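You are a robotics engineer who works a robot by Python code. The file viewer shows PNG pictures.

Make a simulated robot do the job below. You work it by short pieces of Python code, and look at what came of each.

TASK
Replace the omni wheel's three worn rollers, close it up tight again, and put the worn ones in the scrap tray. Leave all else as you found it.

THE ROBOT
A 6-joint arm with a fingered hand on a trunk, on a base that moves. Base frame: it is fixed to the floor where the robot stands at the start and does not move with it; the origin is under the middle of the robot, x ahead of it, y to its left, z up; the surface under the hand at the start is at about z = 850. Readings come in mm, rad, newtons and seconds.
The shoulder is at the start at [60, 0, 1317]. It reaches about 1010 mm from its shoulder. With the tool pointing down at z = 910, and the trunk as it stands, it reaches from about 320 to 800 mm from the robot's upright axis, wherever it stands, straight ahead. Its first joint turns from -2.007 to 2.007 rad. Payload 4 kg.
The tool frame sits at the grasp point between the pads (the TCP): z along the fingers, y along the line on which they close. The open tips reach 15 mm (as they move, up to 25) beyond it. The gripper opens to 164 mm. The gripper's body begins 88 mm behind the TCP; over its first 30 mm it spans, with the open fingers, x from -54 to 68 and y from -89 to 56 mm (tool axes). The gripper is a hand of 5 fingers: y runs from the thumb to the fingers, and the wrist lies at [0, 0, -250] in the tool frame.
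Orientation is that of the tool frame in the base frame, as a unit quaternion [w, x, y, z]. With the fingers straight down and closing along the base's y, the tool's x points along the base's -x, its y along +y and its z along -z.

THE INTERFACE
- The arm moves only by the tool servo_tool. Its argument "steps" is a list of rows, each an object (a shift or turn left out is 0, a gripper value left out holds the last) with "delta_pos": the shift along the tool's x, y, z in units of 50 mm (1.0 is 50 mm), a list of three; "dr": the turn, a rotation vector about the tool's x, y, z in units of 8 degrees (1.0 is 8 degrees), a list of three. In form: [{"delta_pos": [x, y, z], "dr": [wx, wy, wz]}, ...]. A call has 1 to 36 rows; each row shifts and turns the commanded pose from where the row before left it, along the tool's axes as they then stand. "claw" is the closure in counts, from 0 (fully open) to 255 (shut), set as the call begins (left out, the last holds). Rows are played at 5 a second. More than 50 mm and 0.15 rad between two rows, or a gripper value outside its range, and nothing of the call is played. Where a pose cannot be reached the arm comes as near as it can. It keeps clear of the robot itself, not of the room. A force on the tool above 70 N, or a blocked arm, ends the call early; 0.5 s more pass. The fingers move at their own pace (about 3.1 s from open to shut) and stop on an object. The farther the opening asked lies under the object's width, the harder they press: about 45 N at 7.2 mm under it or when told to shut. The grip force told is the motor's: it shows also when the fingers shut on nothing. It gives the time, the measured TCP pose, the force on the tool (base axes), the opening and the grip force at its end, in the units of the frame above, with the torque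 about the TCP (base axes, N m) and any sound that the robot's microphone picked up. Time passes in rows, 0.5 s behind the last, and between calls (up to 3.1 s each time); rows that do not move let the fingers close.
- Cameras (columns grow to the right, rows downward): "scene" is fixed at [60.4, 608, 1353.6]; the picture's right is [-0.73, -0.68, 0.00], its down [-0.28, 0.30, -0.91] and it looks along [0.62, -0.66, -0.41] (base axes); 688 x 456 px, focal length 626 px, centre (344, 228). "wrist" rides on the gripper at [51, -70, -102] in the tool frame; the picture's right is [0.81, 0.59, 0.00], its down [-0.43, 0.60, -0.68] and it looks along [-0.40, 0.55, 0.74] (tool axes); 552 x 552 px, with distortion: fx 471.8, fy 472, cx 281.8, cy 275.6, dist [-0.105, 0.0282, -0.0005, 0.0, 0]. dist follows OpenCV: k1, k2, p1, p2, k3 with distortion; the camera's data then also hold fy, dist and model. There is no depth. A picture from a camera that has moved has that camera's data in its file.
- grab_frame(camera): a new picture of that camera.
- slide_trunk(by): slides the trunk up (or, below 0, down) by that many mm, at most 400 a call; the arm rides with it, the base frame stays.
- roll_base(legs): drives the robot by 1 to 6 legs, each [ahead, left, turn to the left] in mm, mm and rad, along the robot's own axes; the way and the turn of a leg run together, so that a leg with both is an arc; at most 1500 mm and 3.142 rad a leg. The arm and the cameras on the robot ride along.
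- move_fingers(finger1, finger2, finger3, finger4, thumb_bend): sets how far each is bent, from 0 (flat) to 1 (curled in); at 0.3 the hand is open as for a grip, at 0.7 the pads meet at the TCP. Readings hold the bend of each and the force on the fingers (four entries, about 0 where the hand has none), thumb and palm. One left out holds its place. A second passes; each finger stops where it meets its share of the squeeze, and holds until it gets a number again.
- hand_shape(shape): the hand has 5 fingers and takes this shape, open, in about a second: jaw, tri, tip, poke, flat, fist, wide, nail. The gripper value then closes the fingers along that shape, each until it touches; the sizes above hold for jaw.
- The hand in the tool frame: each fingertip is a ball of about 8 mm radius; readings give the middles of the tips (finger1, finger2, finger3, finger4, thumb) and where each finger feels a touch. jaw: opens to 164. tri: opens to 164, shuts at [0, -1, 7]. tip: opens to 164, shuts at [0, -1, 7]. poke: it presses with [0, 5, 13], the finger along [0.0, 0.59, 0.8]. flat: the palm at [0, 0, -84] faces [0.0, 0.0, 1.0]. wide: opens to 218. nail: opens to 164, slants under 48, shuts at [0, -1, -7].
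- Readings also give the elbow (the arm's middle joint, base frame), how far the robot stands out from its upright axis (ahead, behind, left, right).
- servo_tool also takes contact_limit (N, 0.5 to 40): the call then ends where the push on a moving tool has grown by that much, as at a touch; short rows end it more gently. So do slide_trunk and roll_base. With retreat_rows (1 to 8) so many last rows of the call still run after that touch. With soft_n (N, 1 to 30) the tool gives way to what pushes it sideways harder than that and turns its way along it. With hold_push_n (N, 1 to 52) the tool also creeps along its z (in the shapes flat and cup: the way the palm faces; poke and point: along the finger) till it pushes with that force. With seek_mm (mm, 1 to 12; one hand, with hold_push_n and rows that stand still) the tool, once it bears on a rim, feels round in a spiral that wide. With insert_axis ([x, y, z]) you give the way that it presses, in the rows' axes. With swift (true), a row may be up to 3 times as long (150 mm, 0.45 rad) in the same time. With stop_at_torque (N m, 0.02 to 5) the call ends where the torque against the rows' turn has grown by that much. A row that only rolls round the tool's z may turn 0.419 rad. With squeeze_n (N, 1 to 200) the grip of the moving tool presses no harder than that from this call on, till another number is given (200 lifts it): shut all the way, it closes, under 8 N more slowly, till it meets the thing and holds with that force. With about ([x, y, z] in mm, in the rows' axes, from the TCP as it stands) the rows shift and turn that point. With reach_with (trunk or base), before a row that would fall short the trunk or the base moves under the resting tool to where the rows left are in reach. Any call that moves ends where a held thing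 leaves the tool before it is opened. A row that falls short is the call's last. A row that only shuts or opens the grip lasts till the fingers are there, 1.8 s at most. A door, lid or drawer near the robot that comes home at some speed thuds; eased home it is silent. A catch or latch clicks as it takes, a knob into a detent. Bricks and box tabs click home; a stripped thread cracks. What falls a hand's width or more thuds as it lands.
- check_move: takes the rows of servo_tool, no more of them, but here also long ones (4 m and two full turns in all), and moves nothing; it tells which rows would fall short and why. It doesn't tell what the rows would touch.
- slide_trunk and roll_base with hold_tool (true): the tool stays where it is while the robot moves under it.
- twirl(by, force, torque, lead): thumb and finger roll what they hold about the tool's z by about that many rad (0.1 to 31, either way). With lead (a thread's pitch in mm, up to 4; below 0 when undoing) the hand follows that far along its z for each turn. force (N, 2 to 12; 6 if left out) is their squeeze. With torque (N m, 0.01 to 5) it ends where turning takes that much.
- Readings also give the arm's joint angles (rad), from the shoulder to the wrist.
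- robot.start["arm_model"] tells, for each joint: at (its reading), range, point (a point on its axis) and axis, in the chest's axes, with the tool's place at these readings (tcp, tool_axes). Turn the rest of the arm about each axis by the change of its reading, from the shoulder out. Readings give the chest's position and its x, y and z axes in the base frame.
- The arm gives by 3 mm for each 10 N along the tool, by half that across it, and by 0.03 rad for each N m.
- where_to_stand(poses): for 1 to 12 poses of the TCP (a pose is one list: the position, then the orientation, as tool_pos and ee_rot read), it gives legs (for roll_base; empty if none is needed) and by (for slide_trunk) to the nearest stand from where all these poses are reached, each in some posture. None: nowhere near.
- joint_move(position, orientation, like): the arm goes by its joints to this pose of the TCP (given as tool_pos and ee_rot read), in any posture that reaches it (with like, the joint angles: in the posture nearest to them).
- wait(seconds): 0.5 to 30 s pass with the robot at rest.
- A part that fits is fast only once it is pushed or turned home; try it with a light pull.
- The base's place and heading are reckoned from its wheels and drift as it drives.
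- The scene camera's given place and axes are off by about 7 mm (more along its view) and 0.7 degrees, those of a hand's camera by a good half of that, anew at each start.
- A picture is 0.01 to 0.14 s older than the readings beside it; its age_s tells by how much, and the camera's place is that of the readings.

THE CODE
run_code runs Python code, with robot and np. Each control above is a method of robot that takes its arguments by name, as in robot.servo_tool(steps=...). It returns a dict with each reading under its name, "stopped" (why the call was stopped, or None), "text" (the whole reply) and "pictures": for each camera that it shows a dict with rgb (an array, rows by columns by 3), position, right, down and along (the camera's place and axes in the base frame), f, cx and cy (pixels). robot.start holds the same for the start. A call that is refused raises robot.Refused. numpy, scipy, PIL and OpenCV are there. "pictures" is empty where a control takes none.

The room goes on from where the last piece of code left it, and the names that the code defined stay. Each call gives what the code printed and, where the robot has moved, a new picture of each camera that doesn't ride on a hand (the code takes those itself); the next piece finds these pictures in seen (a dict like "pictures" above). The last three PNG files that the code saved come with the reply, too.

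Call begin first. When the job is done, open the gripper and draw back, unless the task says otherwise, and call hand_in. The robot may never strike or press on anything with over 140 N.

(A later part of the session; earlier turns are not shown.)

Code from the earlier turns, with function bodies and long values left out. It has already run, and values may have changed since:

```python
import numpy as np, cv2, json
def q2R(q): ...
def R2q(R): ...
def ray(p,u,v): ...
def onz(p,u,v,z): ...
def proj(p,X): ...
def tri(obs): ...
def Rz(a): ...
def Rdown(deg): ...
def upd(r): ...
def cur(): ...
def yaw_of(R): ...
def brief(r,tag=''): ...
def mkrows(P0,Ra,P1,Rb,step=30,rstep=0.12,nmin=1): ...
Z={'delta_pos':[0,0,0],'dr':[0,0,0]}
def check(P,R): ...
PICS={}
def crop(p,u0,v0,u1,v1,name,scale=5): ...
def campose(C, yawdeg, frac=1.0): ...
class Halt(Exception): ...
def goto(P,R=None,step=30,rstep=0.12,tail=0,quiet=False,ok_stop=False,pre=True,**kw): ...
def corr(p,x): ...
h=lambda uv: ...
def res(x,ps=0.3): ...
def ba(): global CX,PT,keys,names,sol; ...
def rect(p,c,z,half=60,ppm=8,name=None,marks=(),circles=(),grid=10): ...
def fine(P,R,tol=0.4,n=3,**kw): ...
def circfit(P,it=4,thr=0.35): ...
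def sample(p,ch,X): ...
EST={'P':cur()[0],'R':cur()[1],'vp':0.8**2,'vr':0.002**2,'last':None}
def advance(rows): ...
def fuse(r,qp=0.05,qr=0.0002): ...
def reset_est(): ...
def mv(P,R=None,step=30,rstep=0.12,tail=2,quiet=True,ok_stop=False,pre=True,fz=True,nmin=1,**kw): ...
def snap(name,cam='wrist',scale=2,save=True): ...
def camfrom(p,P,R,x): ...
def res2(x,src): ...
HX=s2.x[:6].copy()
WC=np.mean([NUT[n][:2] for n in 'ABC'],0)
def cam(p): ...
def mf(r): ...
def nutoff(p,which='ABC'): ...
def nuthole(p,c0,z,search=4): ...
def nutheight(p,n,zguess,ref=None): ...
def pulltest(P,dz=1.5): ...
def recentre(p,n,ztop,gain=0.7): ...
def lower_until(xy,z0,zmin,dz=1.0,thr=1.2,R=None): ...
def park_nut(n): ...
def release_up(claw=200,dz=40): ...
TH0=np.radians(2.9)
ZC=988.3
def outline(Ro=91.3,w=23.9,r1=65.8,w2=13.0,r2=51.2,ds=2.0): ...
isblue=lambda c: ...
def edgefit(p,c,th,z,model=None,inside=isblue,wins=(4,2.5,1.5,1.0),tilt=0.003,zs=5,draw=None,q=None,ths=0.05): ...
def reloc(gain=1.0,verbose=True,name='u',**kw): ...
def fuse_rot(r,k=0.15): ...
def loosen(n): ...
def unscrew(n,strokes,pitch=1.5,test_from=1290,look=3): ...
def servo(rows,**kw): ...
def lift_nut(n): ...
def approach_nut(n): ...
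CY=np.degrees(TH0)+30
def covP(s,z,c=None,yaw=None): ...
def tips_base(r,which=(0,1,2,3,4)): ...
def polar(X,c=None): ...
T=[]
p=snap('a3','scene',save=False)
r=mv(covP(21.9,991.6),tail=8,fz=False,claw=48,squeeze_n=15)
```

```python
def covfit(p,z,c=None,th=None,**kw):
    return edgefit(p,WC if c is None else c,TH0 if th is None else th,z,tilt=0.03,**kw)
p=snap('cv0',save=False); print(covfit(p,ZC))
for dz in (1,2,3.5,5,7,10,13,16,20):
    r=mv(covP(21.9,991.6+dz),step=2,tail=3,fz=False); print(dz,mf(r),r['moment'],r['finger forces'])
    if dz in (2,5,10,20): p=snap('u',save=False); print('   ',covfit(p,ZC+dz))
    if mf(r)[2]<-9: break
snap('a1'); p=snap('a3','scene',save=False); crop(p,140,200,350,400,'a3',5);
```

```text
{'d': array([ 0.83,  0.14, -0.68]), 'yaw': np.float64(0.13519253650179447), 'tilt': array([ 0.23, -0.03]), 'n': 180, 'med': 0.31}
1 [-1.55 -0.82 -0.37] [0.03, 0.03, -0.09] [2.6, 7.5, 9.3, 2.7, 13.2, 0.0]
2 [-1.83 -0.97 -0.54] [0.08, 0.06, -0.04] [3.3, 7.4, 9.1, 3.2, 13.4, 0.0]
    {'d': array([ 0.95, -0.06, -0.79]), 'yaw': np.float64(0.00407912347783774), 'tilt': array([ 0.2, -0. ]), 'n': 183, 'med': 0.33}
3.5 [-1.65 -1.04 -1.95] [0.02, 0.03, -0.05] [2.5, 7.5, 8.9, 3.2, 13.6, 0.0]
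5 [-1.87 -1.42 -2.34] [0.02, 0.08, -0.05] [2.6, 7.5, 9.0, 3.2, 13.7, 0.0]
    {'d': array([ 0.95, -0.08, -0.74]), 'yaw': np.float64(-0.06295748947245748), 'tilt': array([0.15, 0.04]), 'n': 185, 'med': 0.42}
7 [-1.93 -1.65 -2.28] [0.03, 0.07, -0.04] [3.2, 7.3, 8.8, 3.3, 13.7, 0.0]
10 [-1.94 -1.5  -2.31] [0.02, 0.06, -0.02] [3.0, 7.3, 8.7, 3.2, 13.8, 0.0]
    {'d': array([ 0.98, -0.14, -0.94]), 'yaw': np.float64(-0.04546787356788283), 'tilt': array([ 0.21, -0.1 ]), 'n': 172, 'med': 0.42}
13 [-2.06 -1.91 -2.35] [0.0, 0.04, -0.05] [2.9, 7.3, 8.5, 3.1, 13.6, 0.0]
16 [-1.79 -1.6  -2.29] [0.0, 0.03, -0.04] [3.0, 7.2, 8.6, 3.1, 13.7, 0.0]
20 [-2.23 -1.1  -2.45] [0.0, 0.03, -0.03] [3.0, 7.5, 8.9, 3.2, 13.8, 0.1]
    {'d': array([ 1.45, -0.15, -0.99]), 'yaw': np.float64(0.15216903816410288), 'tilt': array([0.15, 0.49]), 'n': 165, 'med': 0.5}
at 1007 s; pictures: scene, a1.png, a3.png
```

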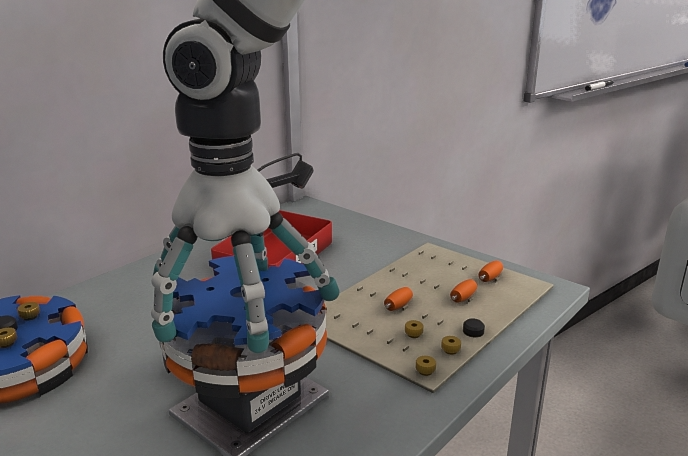

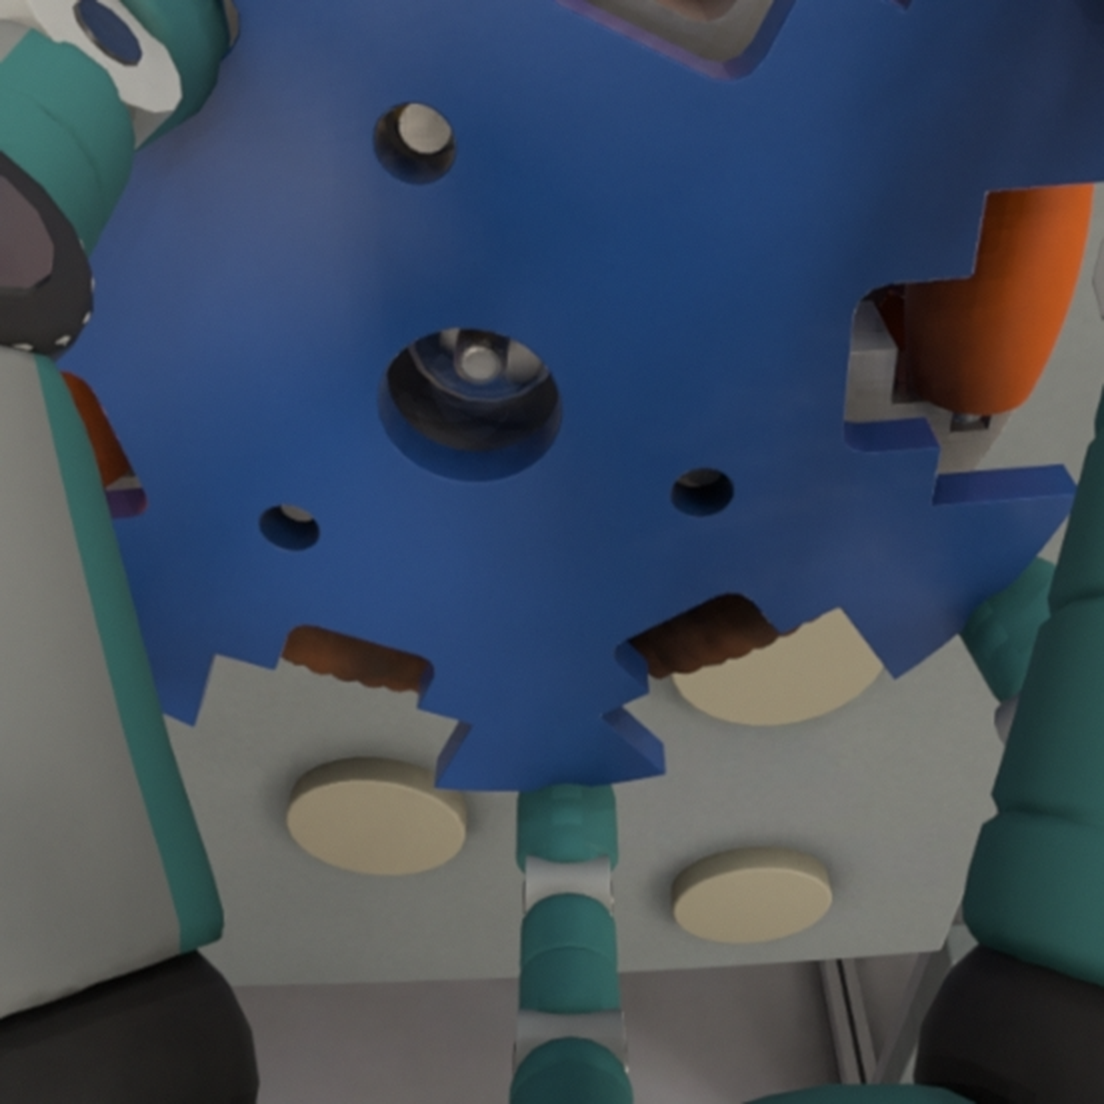

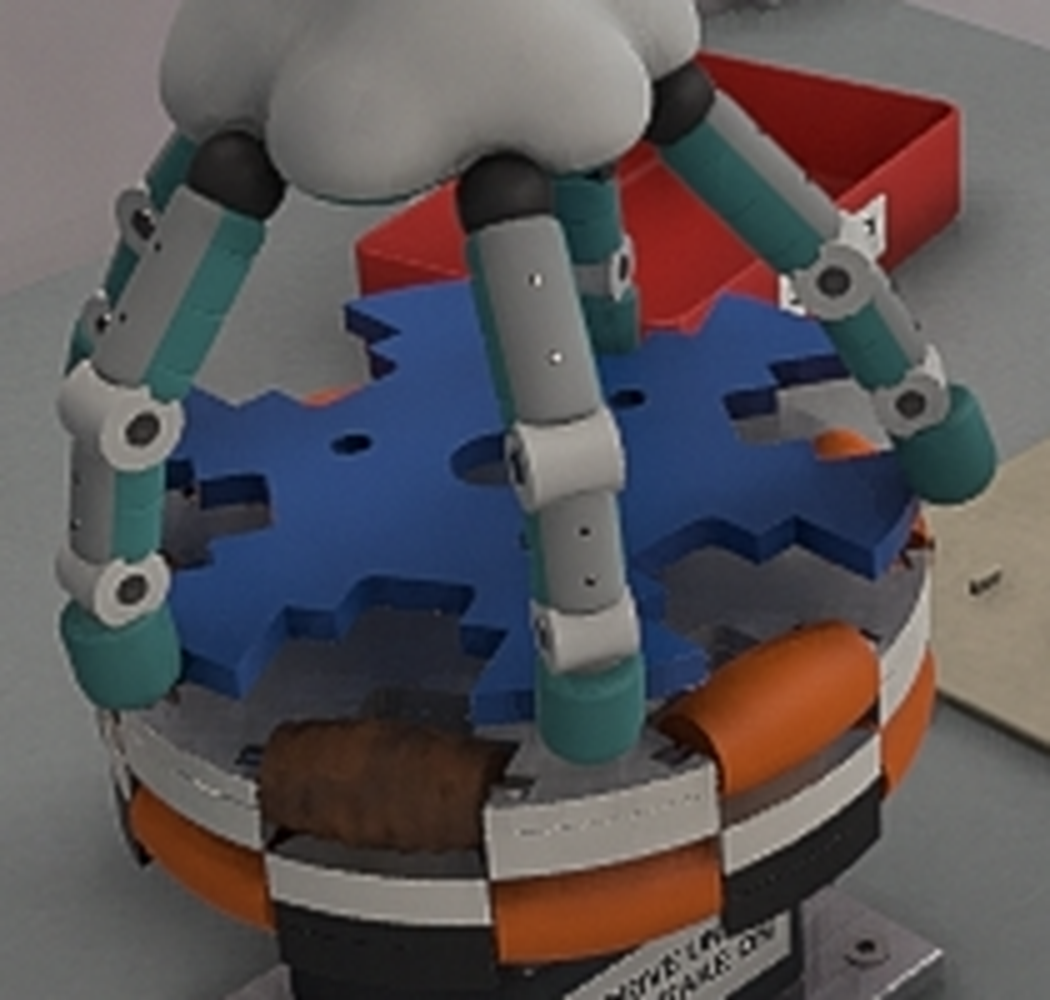

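```python
for dz in (23,28,45):
    r=mv(covP(21.9,991.6+dz),step=3,tail=4,fz=False); print(dz,mf(r),r['moment'],r['finger forces'])
p=snap('cv1',save=False); print(covfit(p,ZC+44))
PAD=np.array([474.4,470.8])
r=mv(covP(21.9,1045,PAD),step=12,tail=3); print(mf(r),r['finger forces'])
r=mv(covP(21.9,930,PAD),step=10,tail=3); print(mf(r),r['finger forces'])
p=snap('a1'); print(covfit(p,ZC+930-992.6,PAD))
```

```text
23 [ 0.14 -0.05 -1.2 ] [0.05, 0.0, 0.01] [2.5, 7.4, 8.9, 3.3, 13.6, 0.0]
28 [-0.08 -0.13 -1.4 ] [0.02, 0.03, -0.03] [2.7, 7.1, 9.1, 3.1, 13.6, 0.1]
45 [-0.01  0.16 -1.11] [0.05, 0.0, 0.01] [2.8, 7.0, 9.2, 3.0, 13.9, 0.0]
{'d': array([ 1.58,  0.09, -0.41]), 'yaw': np.float64(0.2297259634020855), 'tilt': array([0.56, 0.63]), 'n': 157, 'med': 0.52}
[-0.08 -0.07 -1.48] [2.6, 6.4, 9.2, 2.8, 13.1, 0.0]
[ 0.52 -0.13 -1.23] [2.5, 6.4, 9.6, 3.2, 13.5, 0.0]
{'d': array([ 1.86,  0.17, -0.38]), 'yaw': np.float64(0.46533339267680535), 'tilt': array([0.35, 0.81]), 'n': 153, 'med': 0.49}
at 1022 s; pictures: scene, a1.png
```

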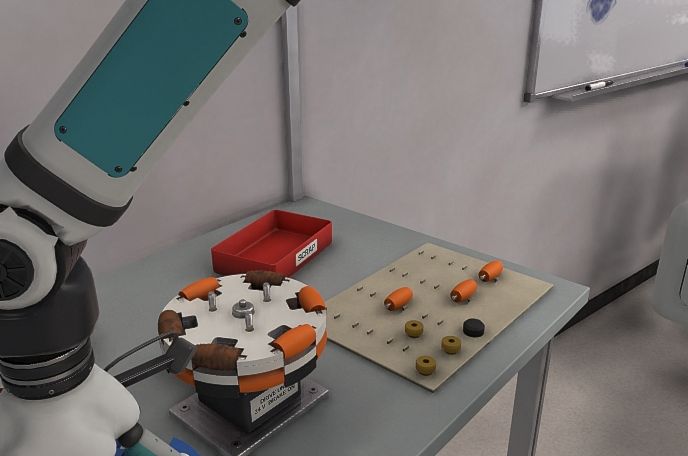

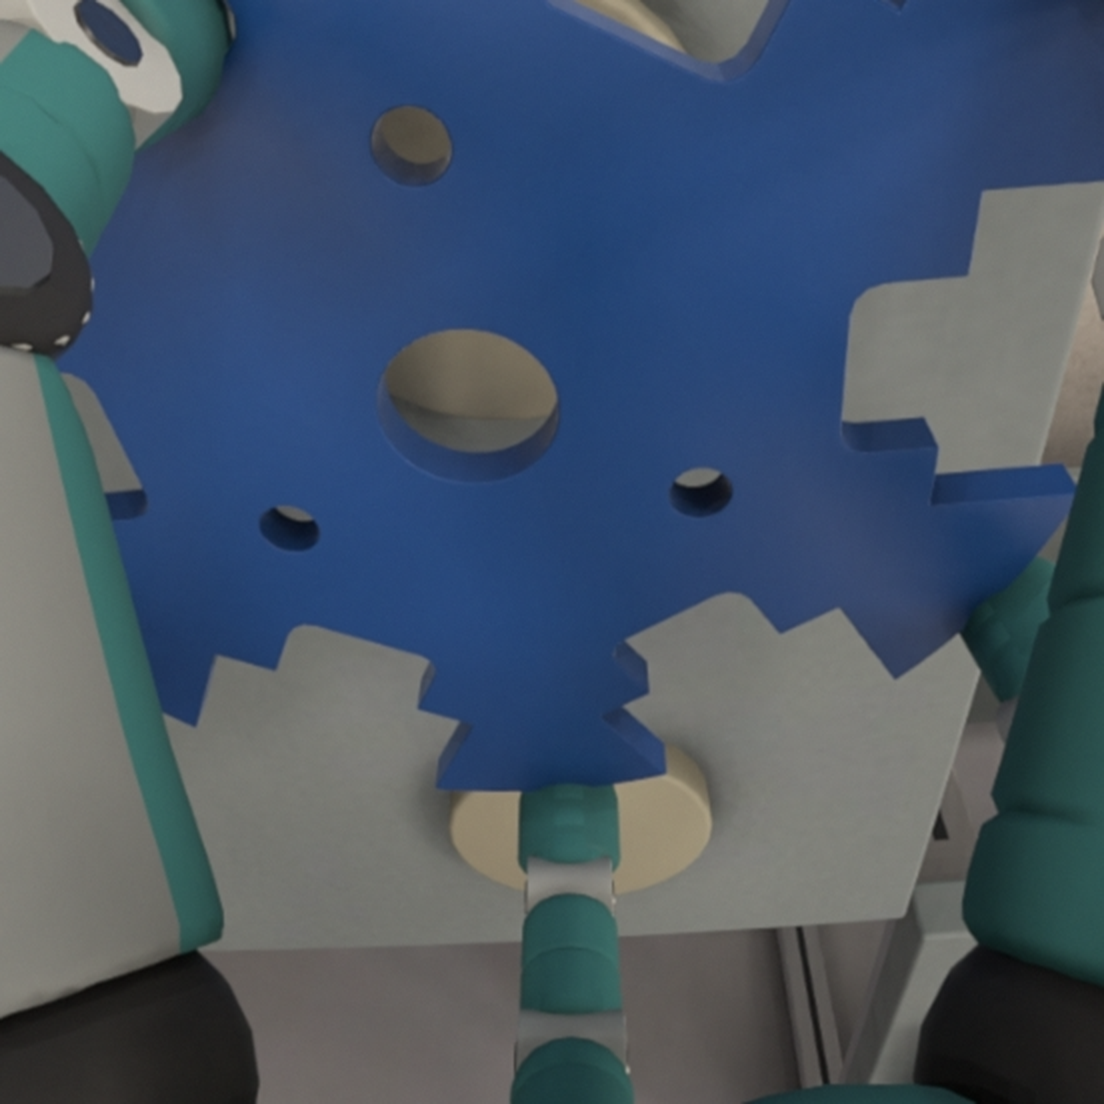

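```python
xy=covP(21.9,0,PAD)[:2]
r=mv(np.r_[xy,890],step=8,tail=2); print(mf(r))
z,r=lower_until(xy,877,867,thr=2.0); assert z
ZPAD=z
r=servo([Z]*5,claw=12); brief(r)
p=snap('u',save=False); print(covfit(p,z-4.3,PAD))
r=mv(np.r_[xy,z+20],step=4,tail=2,fz=False); print(mf(r))
r=mv(np.r_[xy,z+50],step=10,tail=3); p=snap('a1'); o=covfit(p,z-4.3,PAD); print(o)
r=mv(np.r_[xy,1070],step=25)
```

```text
[-0.43 -0.06 -1.27]
touch at z 874.0 [-0.01 -0.26  3.33] [462.5, 489.2, 876.5]
 t 1032.2 pos [462.7, 489.4, 877.5] yaw 32.8 F [0.1, -0.6, 0.4] M [0.02, -0.02, 0.0] w 157.3 g 0.1 stop None
    ['mean force: [0.0, -0.02, -0.05]', 'touch: [[89.1, -29.9, 5.9], -, -, [-93.2, -31.4, 5.3], -]', "joints allow a turn about the tool's z of: [4.189, -1.745]"]
{'d': array([ 2.28,  0.04, -1.4 ]), 'yaw': np.float64(-0.0301316462987007), 'tilt': array([0.6 , 0.34]), 'n': 161, 'med': 0.35}
[ 0.09 -0.08  0.24]
{'d': array([3.5 , 0.16, 1.62]), 'yaw': np.float64(0.012919274317725549), 'tilt': array([0.34, 0.14]), 'n': 222, 'med': 0.39}
at 1038 s; pictures: scene, a1.png
```

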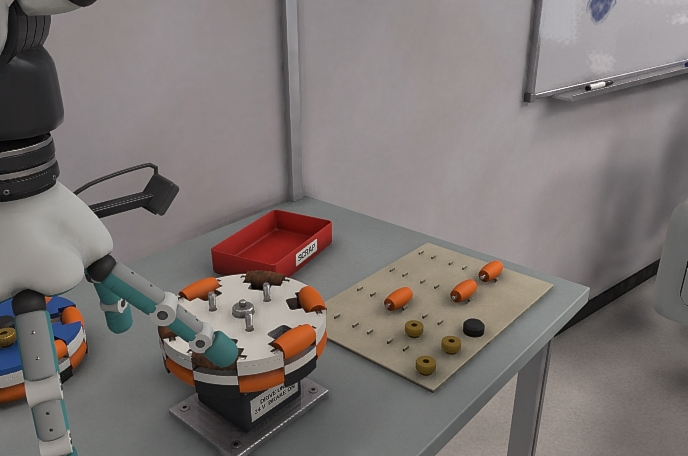

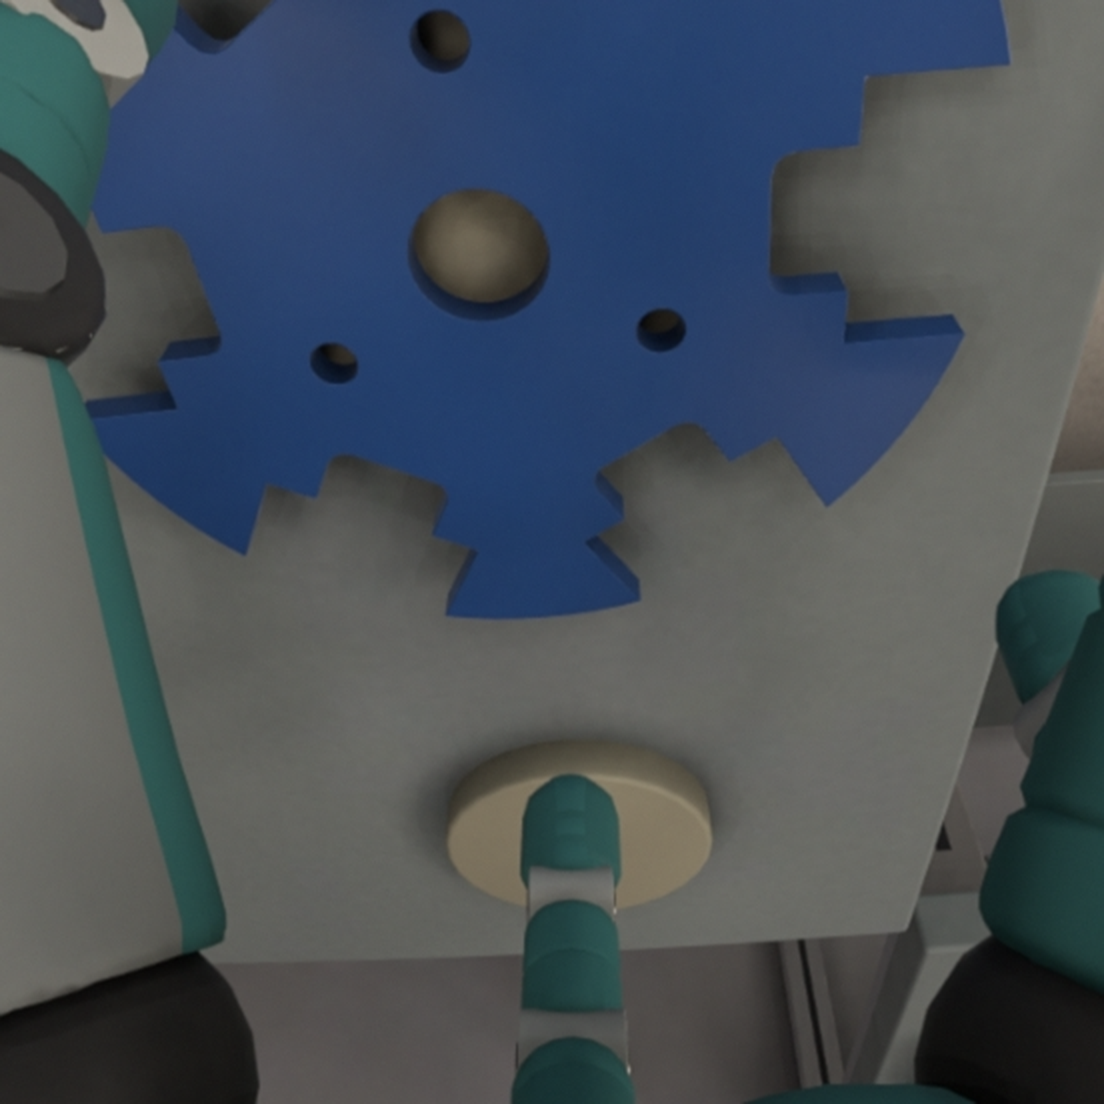

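```python
COV=dict(c=PAD+o['d'][:2],z=ZPAD-4.3+o['d'][2],th=TH0+np.radians(o['yaw'])); print(COV)
r=mv([560,260,1130],Rdown(-70),claw=0)
r=mv([560,250,1130],Rdown(-170))
P,R=campose([565,245,1220],-180); print(P)
r=mv(P,R,tail=4); p=snap('o1'); print(r['joint angles'])
rect(p,WC,982.3,100,5,'a2',grid=20)
r=mv([575,270,1060],Rdown(-170),tail=4); p=snap('o2')
```

```text
{'c': array([477.9 , 470.96]), 'z': np.float64(871.3215911227879), 'th': np.float64(0.05084003218164821)}
[ 567.7   248.95 1087.42]
[-0.265, 0.478, 0.0, 2.175, 1.852, 0.461, 0.094]
at 1050 s; pictures: scene, o1.png, a2.png, o2.png
```

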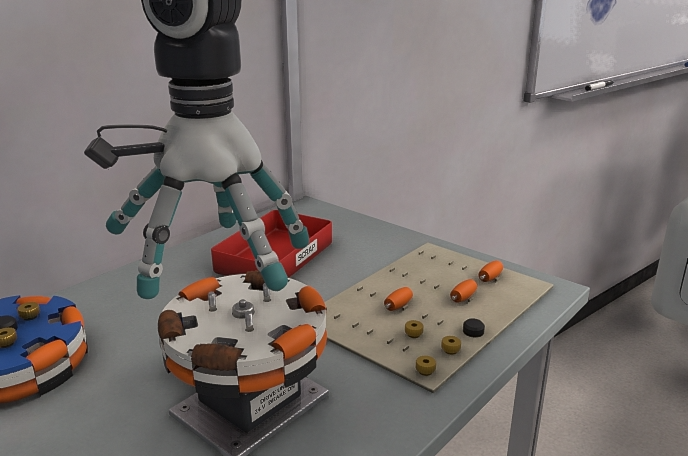

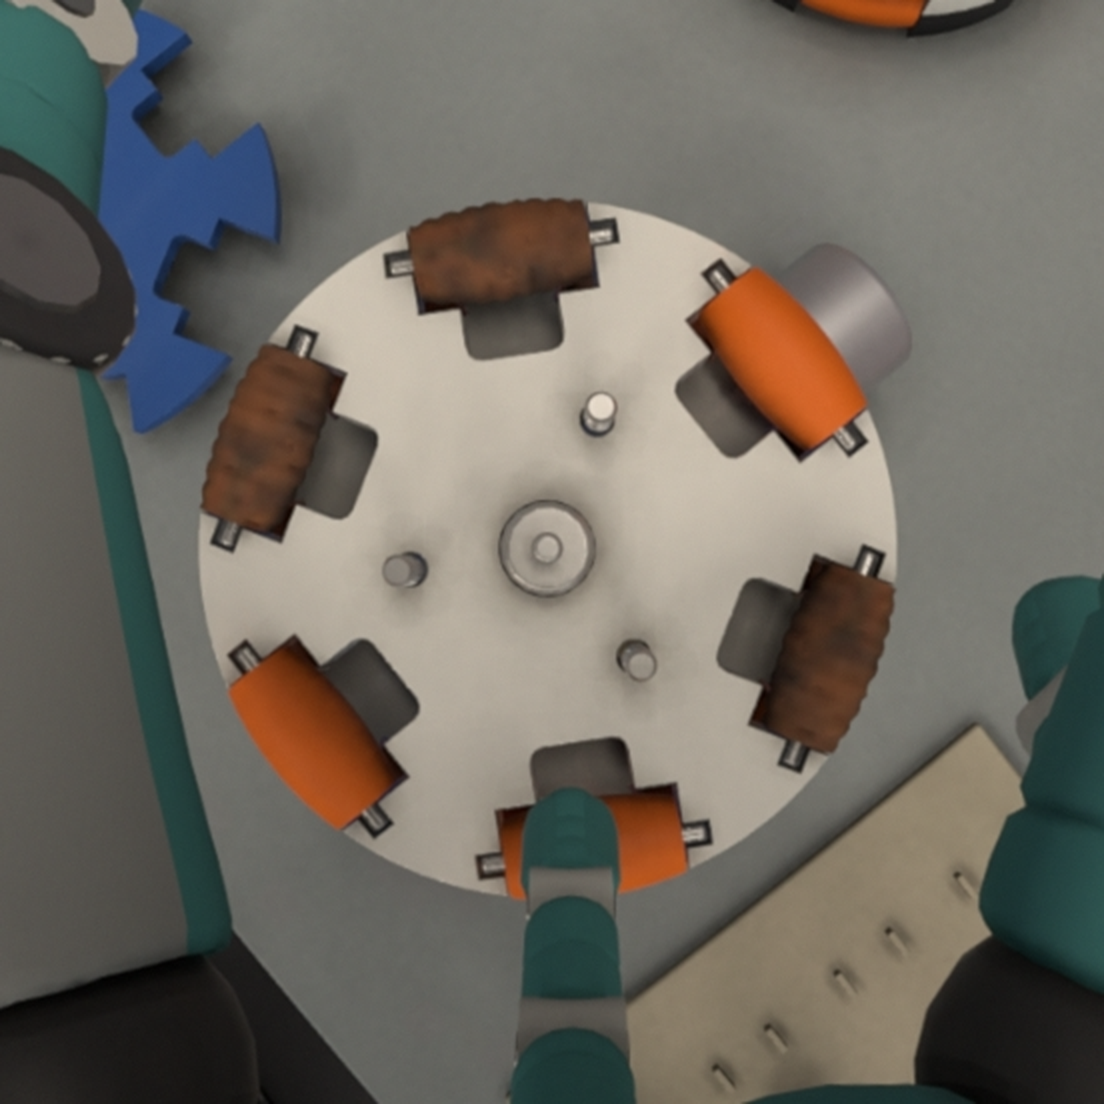

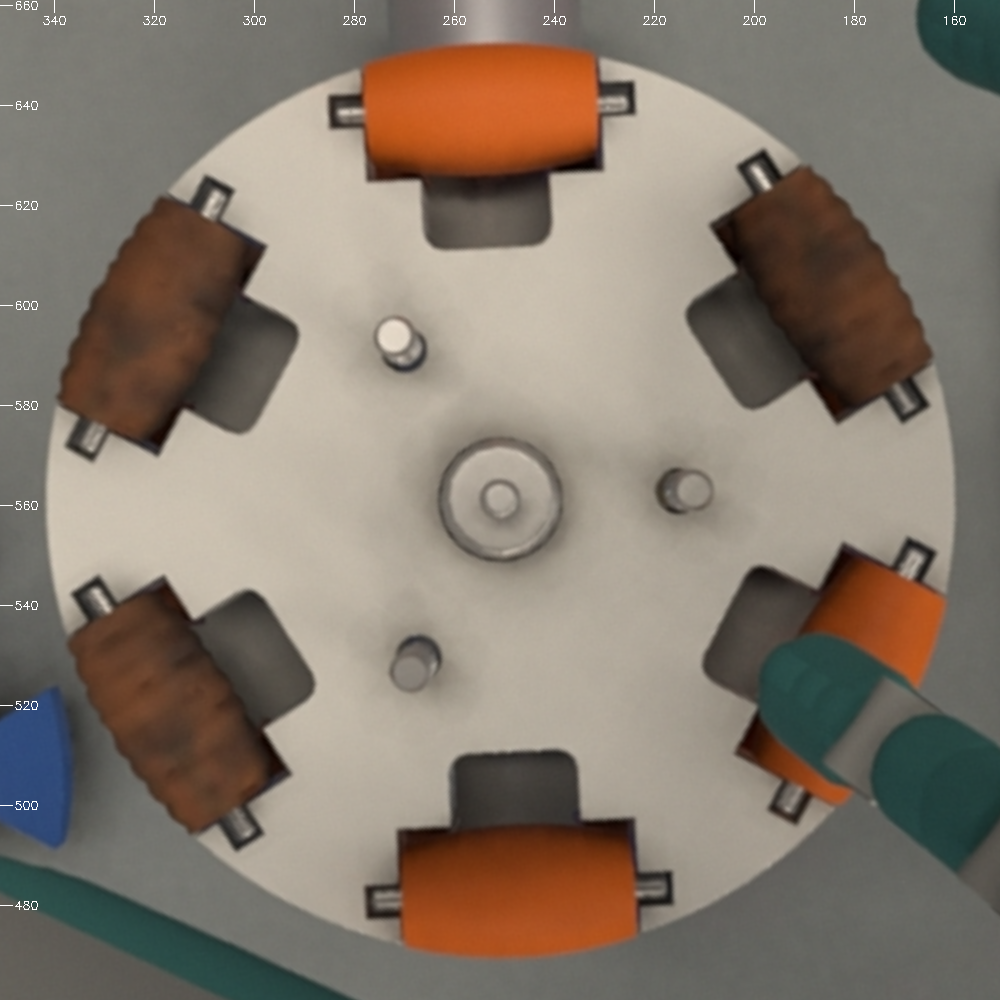

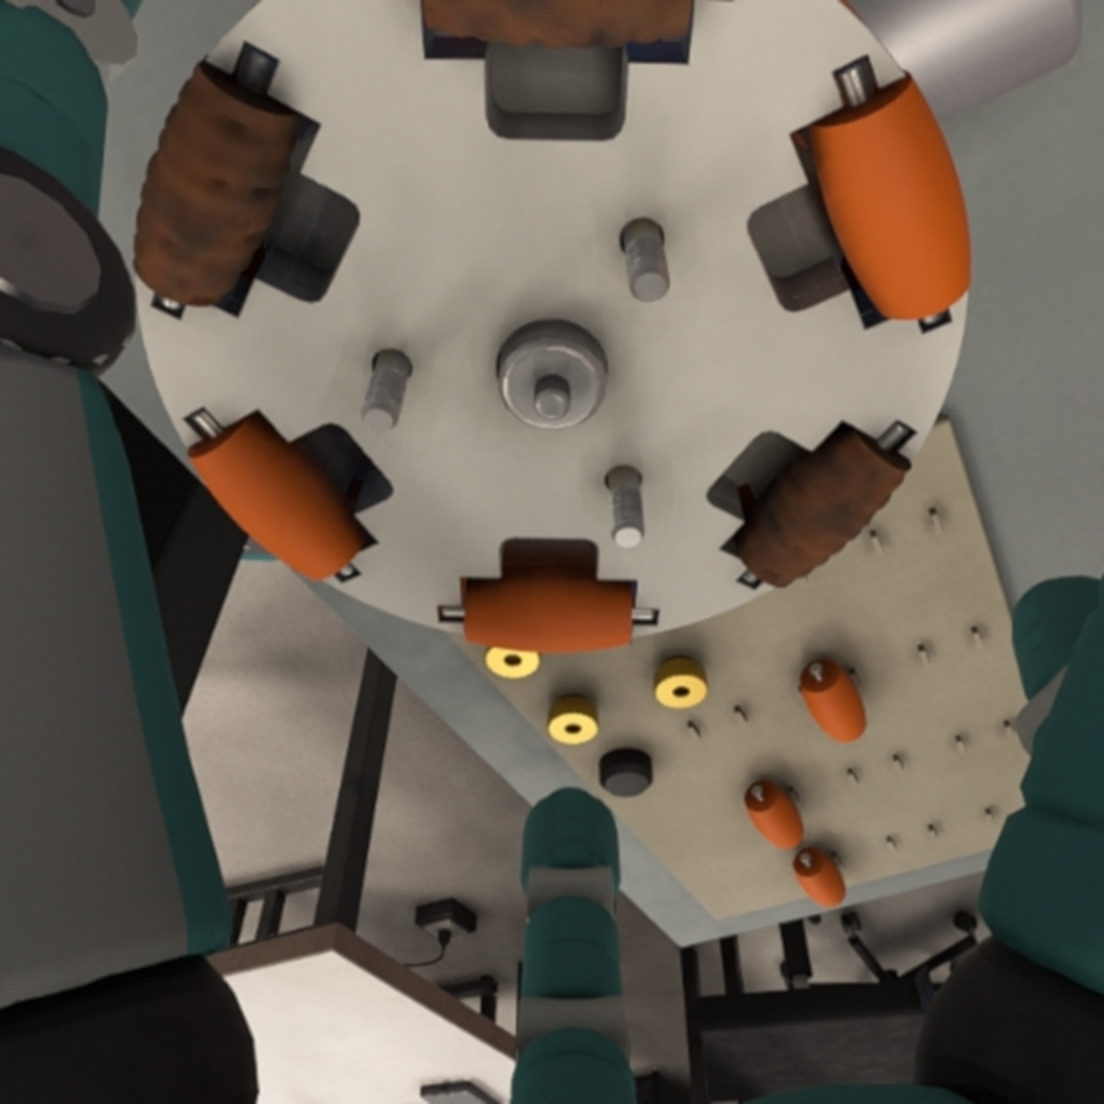

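```python
ZB=982.3; RA=79.2
def outline_body(Ro=91.1,w=23.8,r1=65.8,w2=13.0,r2=51.2,ds=1.5):
    pts=[];nr=[]
    def seg(a,b,n,m=1.2):
        a=np.array(a,float);b=np.array(b,float);L=np.linalg.norm(b-a)
        for t in np.arange(m,L-m+1e-6,ds): pts.append(a+(b-a)*t/L); nr.append(n)
    for s in (1,-1):
        seg((r1,s*w),(r1+4,s*w),(0,-s)); seg((r1,s*(w2+3)),(r1,s*w),(1,0)); seg((r2+3,s*w2),(r1-2,s*w2),(0,-s))
        seg((RA-3.2,s*30.7),(RA+3.2,s*30.7),(0,-s)); seg((RA-3.2,s*25.5),(RA-3.2,s*30.7),(1,0))
    seg((r2,-w2+3),(r2,w2-3),(1,0))
    a0=np.arcsin(w/Ro)
    for a in np.arange(a0+0.12,np.pi/3-a0-0.12,ds/Ro): pts.append((Ro*np.cos(a),Ro*np.sin(a))); nr.append((np.cos(a),np.sin(a)))
    pts=np.array(pts);nr=np.array(nr,float)
    return np.vstack([pts@Rz(k*np.pi/3)[:2,:2].T for k in range(6)]),np.vstack([nr@Rz(k*np.pi/3)[:2,:2].T for k in range(6)])
OB=outline_body()
iswhite=lambda c:(c.min(1)>70)&(c[:,0]>=c[:,2]*0.98)&(c[:,0]<1.3*c[:,2])&(c[:,0]>=0.99*c[:,1])
def bodyfit(p,**kw): return edgefit(p,WC,TH0,ZB,model=OB,inside=iswhite,**kw)
print(bodyfit(PICS['o1'],draw='e1')); print(bodyfit(PICS['o2'],draw='e2'))
# finger joint positions in the tool frame from the wrist picture of the nut grip
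qt=camfrom(PICS['o2'],np.zeros(3),np.eye(3),HX)
def onplane(u,v,ang,off):
    d=ray(qt,u/2,v/2); e=np.array([np.cos(ang),np.sin(ang),0]); n=np.array([-e[1],e[0],0]); n*=np.sign(n@qt['position'])
    X=qt['position']+d*(off-n@qt['position'])/(n@d); return np.round([X@e,X[2]],1)
for off in (8,10):
    print(off,'f2 t=18',onplane(828,578,np.radians(54),off),'t=28',onplane(885,597,np.radians(54),off),'thumb t=18',onplane(480,407,-np.pi/2,off),onplane(300,402,-np.pi/2,off),'t=28',onplane(425,350,-np.pi/2,off),onplane(217,342,-np.pi/2,off))
```

```text
{'d': array([-0.03, -0.11, -1.01]), 'yaw': np.float64(-0.19286284018587374), 'tilt': array([-0.01,  0.07]), 'n': 366, 'med': 0.42}
{'d': array([ 0.37,  1.3 , -1.55]), 'yaw': np.float64(-0.34221308892722313), 'tilt': array([0.  , 0.04]), 'n': 319, 'med': 0.81}
8 f2 t=18 [35.8 -7.3] t=28 [44.9 -8.4] thumb t=18 [ 29.5 -11.6] [ 50.8 -36.4] t=28 [ 39.  -11.8] [ 59.4 -38.2]
10 f2 t=18 [34.1 -9.8] t=28 [ 43.  -10.8] thumb t=18 [ 31.4 -15.7] [ 51.8 -39.4] t=28 [ 40.6 -15.9] [ 60.  -41.1]
at 1050 s; pictures: e1.png, e2.png
```

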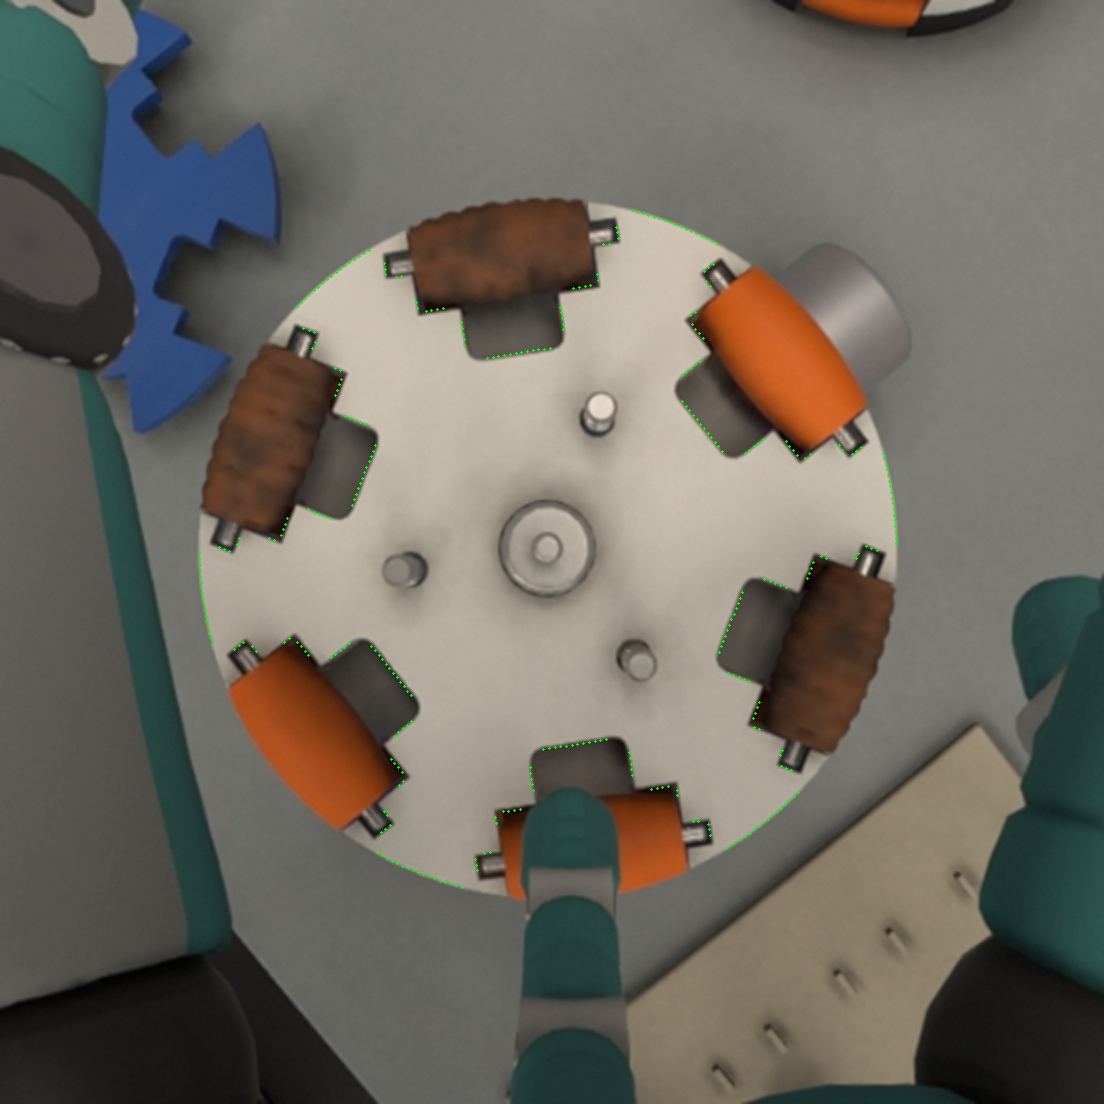

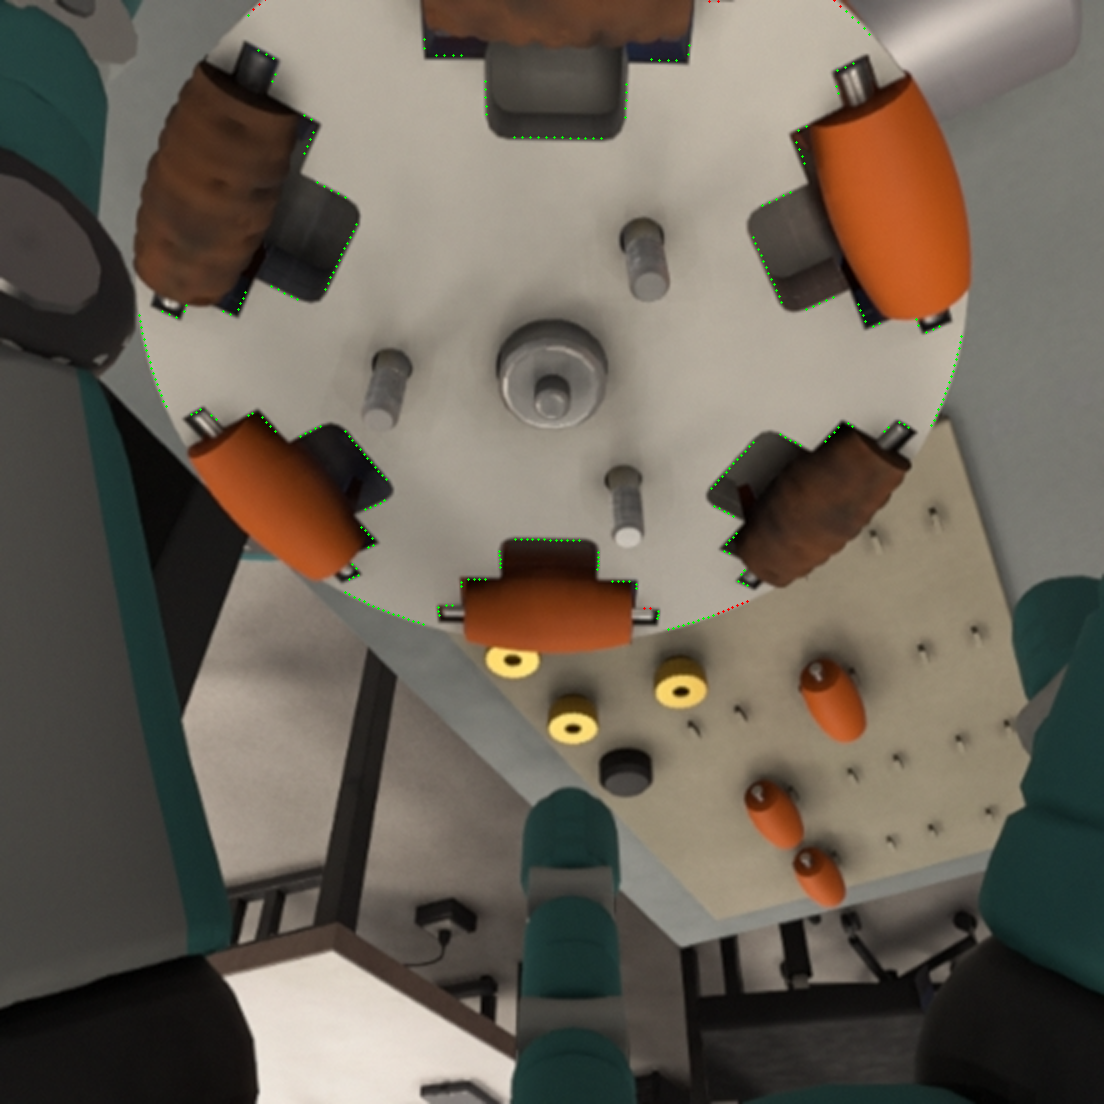

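```python
def oncyl(q,u,v,Rr,c=None):
    c=WC if c is None else c; d=ray(q,u,v); o=q['position'][:2]-c; a=d[:2]@d[:2]; b=o@d[:2]; t=(-b-np.sqrt(b*b-a*(o@o-Rr*Rr)))/a; return q['position']+t*d
def fixed(p,o):
    q=dict(cam(p)); q['position']=q['position']-o['d']; return q
crop(PICS['w9'],180,80,330,190,'a1',7)
q=fixed(PICS['w9'],edgefit(PICS['w9'],WC,TH0,ZC))
for u,v in [(475,222),(475,203),(475,183),(620,262),(620,272),(620,238)]: print(u,v,oncyl(q,u/2-.25,v/2-.25,91.2))
q=fixed(PICS['w1'],edgefit(PICS['w1'],WC,TH0,ZC)); crop(PICS['w1'],240,150,400,260,'a2',7)
for u,v in [(570,372),(570,356),(570,336),(680,422),(680,413),(680,382)]: print(u,v,oncyl(q,u/2-.25,v/2-.25,91.2))
from scipy.optimize import minimize
def score(par):
    M=outline_body(*par[:5]); return np.mean([edgefit(PICS[k],WC,TH0,ZB-1,model=M,inside=iswhite,wins=(2.5,1.2))['med'] for k in ('o1','o2')])
par=np.array([91.1,23.8,65.8,13.0,51.2]); best=score(par); print(best)
for it in range(2):
    for i in range(5):
        for dlt in (0.3,-0.3):
            while True:
                t=par.copy(); t[i]+=dlt; s_=score(t)
                if s_<best-0.004: par,best=t,s_
                else: break
print(par,best)
```

```text
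475 222 [652.23 254.54 965.8 ]
475 203 [652.19 255.48 952.91]
475 183 [652.12 256.56 938.15]
620 262 [644.77 214.53 969.29]
620 272 [644.9  214.83 975.61]
620 238 [644.43 213.76 953.03]
570 372 [518.08 170.41 961.89]
570 356 [518.05 170.43 951.24]
570 336 [518.02 170.44 937.14]
680 422 [490.54 193.05 988.93]
680 413 [490.22 193.45 983.56]
680 382 [489.03 194.95 963.82]
0.625
[92.6 24.4 65.8 13.  51.2] 0.20500000000000002
at 1050 s; pictures: a1.png, a2.png
```

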